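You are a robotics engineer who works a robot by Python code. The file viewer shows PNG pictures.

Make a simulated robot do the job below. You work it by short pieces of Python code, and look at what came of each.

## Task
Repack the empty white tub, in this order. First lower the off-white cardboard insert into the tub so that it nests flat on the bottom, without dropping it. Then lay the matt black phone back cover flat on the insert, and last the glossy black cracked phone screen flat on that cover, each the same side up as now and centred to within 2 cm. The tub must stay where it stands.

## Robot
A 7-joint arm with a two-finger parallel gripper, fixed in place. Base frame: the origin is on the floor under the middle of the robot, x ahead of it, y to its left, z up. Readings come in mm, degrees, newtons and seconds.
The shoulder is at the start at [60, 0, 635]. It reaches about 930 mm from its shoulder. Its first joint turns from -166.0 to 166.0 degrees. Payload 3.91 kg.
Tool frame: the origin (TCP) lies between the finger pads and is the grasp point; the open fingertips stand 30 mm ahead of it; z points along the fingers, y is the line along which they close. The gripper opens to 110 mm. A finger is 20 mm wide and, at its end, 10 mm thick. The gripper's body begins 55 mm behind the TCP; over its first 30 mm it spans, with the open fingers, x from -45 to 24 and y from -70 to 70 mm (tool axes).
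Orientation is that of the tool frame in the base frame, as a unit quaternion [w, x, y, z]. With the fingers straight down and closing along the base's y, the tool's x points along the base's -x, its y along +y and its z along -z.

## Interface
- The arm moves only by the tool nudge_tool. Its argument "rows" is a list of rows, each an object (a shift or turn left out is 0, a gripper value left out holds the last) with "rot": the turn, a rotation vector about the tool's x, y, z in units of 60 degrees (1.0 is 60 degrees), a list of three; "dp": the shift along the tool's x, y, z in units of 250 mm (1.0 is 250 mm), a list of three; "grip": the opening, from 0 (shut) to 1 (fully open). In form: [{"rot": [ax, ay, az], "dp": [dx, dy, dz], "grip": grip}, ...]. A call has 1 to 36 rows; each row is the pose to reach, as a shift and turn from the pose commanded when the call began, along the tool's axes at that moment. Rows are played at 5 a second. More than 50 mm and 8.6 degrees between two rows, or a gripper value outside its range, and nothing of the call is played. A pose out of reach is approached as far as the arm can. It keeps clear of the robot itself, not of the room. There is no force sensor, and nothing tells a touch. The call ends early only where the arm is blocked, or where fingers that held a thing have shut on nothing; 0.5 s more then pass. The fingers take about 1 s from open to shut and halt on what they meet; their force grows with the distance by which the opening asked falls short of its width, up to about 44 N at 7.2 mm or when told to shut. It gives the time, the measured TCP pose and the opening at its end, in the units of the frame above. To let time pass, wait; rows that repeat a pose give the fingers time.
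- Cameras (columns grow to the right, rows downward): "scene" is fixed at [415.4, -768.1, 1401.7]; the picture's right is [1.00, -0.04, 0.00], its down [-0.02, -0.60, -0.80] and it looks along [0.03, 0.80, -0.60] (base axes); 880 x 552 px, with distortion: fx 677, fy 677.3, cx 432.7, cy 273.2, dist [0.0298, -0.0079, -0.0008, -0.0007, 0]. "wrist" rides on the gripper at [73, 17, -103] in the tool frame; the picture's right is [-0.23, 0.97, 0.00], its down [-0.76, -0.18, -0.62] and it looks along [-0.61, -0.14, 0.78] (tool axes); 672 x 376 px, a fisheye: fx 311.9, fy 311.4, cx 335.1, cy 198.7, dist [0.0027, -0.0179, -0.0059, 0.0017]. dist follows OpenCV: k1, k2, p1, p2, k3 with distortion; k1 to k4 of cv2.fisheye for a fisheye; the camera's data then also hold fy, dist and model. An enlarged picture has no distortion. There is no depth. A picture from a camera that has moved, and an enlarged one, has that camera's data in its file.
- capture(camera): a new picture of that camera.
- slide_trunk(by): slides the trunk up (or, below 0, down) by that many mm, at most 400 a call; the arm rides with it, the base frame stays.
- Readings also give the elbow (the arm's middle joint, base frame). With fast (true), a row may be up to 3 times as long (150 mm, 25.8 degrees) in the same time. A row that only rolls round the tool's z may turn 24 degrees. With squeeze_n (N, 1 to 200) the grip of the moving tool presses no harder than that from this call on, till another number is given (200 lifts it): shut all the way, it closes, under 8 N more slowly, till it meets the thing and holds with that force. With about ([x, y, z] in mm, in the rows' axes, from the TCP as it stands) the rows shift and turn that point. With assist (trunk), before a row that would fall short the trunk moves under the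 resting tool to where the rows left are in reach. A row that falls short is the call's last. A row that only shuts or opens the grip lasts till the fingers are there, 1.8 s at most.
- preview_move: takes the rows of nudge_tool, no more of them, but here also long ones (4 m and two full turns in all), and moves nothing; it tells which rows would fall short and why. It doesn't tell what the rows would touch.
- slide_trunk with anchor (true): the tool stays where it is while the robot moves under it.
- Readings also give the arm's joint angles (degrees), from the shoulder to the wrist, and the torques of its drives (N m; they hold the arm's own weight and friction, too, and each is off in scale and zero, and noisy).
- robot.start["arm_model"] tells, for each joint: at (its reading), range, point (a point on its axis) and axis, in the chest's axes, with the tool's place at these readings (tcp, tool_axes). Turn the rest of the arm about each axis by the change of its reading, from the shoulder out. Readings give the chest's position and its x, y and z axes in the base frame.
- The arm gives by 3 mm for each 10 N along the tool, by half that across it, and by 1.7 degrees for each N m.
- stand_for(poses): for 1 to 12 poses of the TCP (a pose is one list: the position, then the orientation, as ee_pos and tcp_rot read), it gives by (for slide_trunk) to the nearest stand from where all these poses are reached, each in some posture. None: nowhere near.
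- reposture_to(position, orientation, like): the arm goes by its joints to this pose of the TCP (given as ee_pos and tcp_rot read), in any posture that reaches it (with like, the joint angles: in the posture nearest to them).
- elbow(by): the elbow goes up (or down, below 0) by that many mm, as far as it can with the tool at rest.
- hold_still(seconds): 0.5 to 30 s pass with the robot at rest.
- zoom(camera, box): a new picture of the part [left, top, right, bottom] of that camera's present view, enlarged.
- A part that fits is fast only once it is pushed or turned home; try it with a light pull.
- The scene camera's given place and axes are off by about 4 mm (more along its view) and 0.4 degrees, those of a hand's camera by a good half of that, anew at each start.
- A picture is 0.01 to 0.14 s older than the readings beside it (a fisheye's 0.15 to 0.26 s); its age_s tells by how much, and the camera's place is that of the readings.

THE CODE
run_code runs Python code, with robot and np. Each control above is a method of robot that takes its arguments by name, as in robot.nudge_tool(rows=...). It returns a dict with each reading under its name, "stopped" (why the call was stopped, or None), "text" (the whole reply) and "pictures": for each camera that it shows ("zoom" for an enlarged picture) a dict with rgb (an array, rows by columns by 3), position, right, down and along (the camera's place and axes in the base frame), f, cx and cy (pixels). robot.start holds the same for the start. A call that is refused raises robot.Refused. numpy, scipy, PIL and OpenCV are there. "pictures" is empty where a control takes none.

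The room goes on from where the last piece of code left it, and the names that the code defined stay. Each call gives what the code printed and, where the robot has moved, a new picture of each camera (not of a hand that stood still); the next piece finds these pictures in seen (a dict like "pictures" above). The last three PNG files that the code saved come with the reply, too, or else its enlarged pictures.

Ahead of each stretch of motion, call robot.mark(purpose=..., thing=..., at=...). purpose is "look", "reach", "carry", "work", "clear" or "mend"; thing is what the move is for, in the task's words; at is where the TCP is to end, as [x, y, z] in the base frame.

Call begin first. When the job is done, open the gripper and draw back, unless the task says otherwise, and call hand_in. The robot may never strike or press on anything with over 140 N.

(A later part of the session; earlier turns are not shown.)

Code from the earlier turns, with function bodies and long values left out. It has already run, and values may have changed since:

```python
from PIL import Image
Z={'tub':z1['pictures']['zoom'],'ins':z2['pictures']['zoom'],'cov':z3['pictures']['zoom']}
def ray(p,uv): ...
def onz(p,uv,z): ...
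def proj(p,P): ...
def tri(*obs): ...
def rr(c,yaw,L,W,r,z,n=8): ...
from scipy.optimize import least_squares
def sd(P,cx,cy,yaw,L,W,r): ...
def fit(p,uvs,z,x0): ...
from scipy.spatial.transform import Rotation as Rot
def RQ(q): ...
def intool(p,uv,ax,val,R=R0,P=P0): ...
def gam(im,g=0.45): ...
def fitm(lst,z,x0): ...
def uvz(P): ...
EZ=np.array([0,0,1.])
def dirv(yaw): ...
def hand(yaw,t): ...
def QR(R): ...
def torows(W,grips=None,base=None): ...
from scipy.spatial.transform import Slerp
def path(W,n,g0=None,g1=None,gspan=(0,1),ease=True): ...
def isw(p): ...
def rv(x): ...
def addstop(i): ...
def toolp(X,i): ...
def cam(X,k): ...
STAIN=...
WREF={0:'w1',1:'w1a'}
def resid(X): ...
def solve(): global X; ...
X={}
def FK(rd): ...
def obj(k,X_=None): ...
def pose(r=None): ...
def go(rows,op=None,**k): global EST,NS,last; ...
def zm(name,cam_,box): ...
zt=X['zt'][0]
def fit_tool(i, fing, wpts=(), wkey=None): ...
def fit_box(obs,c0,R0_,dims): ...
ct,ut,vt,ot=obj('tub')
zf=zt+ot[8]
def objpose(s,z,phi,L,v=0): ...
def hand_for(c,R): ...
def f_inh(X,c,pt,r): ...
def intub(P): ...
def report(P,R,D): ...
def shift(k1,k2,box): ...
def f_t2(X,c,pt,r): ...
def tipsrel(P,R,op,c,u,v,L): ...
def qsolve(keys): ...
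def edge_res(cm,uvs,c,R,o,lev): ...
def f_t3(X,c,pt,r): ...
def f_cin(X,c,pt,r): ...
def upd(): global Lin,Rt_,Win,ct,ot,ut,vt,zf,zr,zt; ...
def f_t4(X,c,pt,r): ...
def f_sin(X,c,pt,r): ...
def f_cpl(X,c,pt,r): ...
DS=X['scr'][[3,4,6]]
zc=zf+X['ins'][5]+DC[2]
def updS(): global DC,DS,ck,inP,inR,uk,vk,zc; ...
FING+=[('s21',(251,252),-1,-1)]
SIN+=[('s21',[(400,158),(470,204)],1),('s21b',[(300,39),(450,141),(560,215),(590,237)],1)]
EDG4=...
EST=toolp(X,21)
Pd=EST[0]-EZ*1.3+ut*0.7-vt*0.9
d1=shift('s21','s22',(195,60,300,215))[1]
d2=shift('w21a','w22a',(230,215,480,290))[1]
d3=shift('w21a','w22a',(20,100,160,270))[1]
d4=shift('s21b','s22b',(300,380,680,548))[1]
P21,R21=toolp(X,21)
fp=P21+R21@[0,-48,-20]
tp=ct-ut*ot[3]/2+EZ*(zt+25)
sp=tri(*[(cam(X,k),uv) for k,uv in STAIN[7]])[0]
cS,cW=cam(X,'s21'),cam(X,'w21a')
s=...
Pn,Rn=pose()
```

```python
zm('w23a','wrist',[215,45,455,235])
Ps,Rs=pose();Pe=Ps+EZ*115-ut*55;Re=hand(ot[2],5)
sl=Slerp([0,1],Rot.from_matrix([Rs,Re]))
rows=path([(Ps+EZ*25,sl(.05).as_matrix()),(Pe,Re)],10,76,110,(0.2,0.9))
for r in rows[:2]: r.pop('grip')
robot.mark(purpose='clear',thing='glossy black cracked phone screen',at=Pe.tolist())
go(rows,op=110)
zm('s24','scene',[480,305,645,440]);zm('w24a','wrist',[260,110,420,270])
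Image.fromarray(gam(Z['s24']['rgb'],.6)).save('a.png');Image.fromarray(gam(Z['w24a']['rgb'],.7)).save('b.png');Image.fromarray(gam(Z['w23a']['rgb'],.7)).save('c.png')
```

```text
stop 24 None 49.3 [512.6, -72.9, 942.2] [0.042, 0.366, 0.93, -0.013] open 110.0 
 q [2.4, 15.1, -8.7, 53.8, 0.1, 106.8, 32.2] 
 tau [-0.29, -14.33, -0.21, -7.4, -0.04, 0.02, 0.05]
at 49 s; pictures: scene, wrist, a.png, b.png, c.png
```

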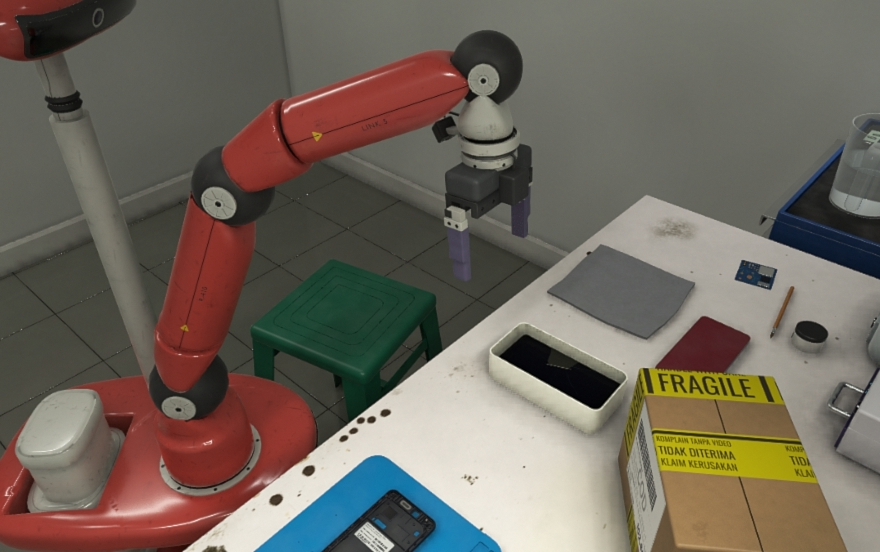

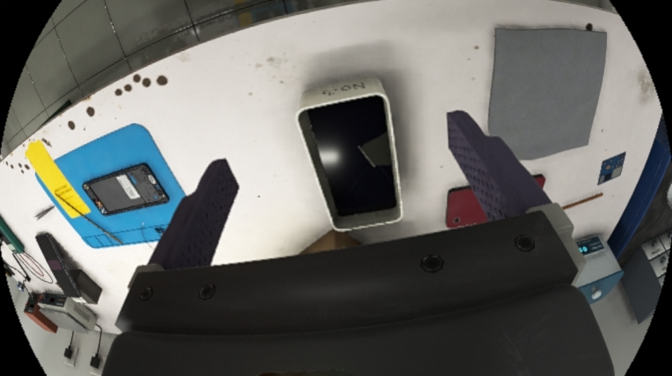

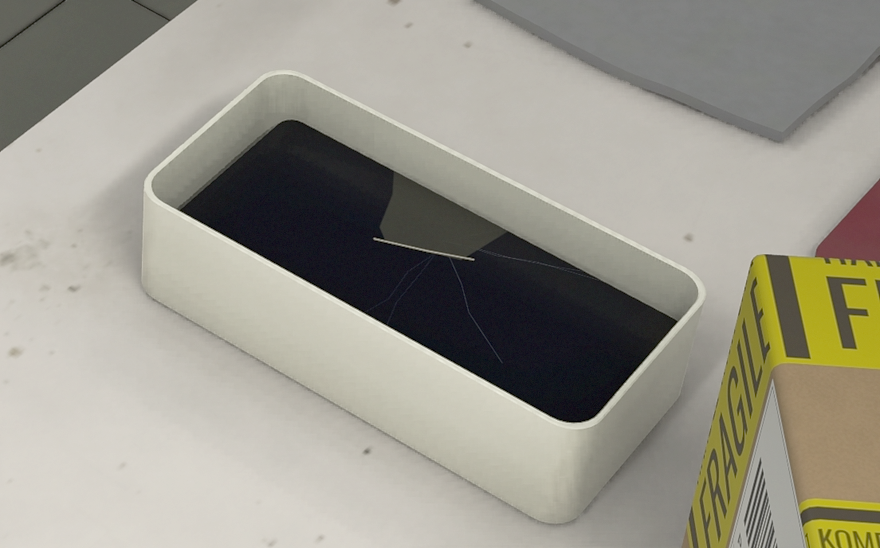

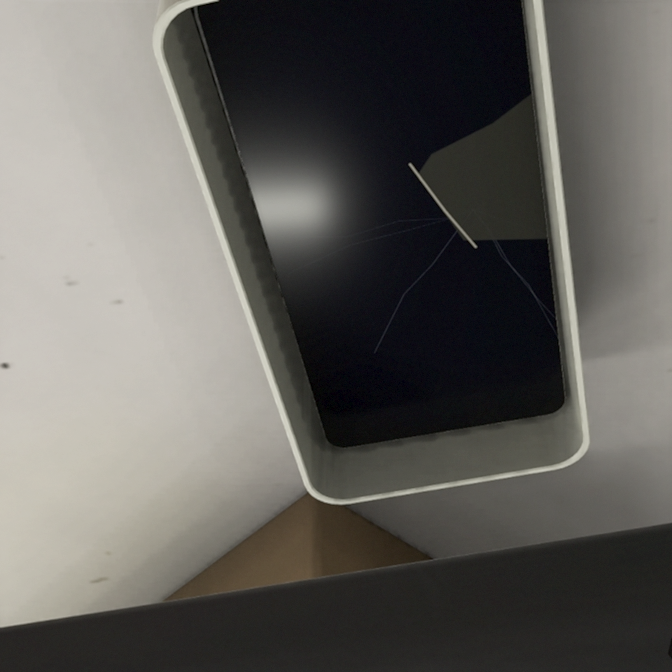

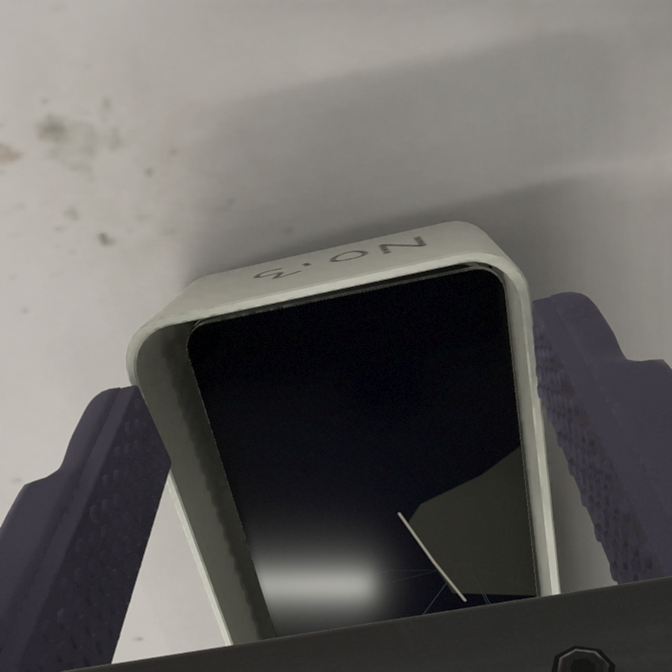

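```python
addstop(24);WREF[24]='w24a'
EDG4+=[('w24a',[(152,42),(225,262),(295,462),(335,504),(450,487),(550,470),(589,445),(566,220),(545,20)],'top',0)]
STAIN[3].append(('w24a',(5,365)))
qsolve(['dt3','t24'])
for a,b in [((374,239),(409,163)),((474,260),(476,247)),((502,362),(375,352)),((469,312),(403,296)),((394,172),(531,94)),((508,231),(546,239))]:
    P,e=tri((cam(X,'s24'),a),(cam(X,'w24a'),b));print(intub(P),e)
pts=[('s24',[(291,120),(240,159),(200,196),(450,201),(600,279),(660,310)]),('w24a',[(240,170),(290,325),(322,425),(400,439),(500,421),(560,360),(540,180),(527,40)])]
Q=np.array([onz(cam(X,k),uv,zc+DS[2]) for k,u in pts for uv in u])
s=least_squares(lambda x:sd(Q,*x,*X['scr'][3:6]),X['cpl']);print('screen',s.x,np.abs(s.fun).max(),'cover',X['cpl'],'tub',ot[:3],'expected top',zc+DS[2]-zf)
```

```text
dt3 [-6.49 -1.59  1.8 ] +- [0.14 0.15 0.15]
t24 [ 0.19  0.4  -1.5   0.1   0.08 -0.01] +- [0.39 0.42 0.49 0.08 0.08 0.07]
rms 0.9166144736915444 max 4.861629984618674
[60.64  6.85 22.95] [0.4, 0.4]
[90.43 19.5  22.98] [0.2, 0.2]
[120.34 -13.38  23.23] [0.2, 0.2]
[101.64  -2.07  23.74] [0.2, 0.2]
[48.31 38.42 22.66] [0.1, 0.1]
[92.   37.76 23.25] [0.2, 0.2]
screen [ 597.53 -148.97  -43.43] 1.3367762408092005 cover [ 596.01 -148.44  -43.08] tub [ 594.86 -149.47  -43.13] expected top 22.708263939861354
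at 49 s; pictures: none, as the robot has not moved
```

Request:
hand_in()

```text
Handed in.
```

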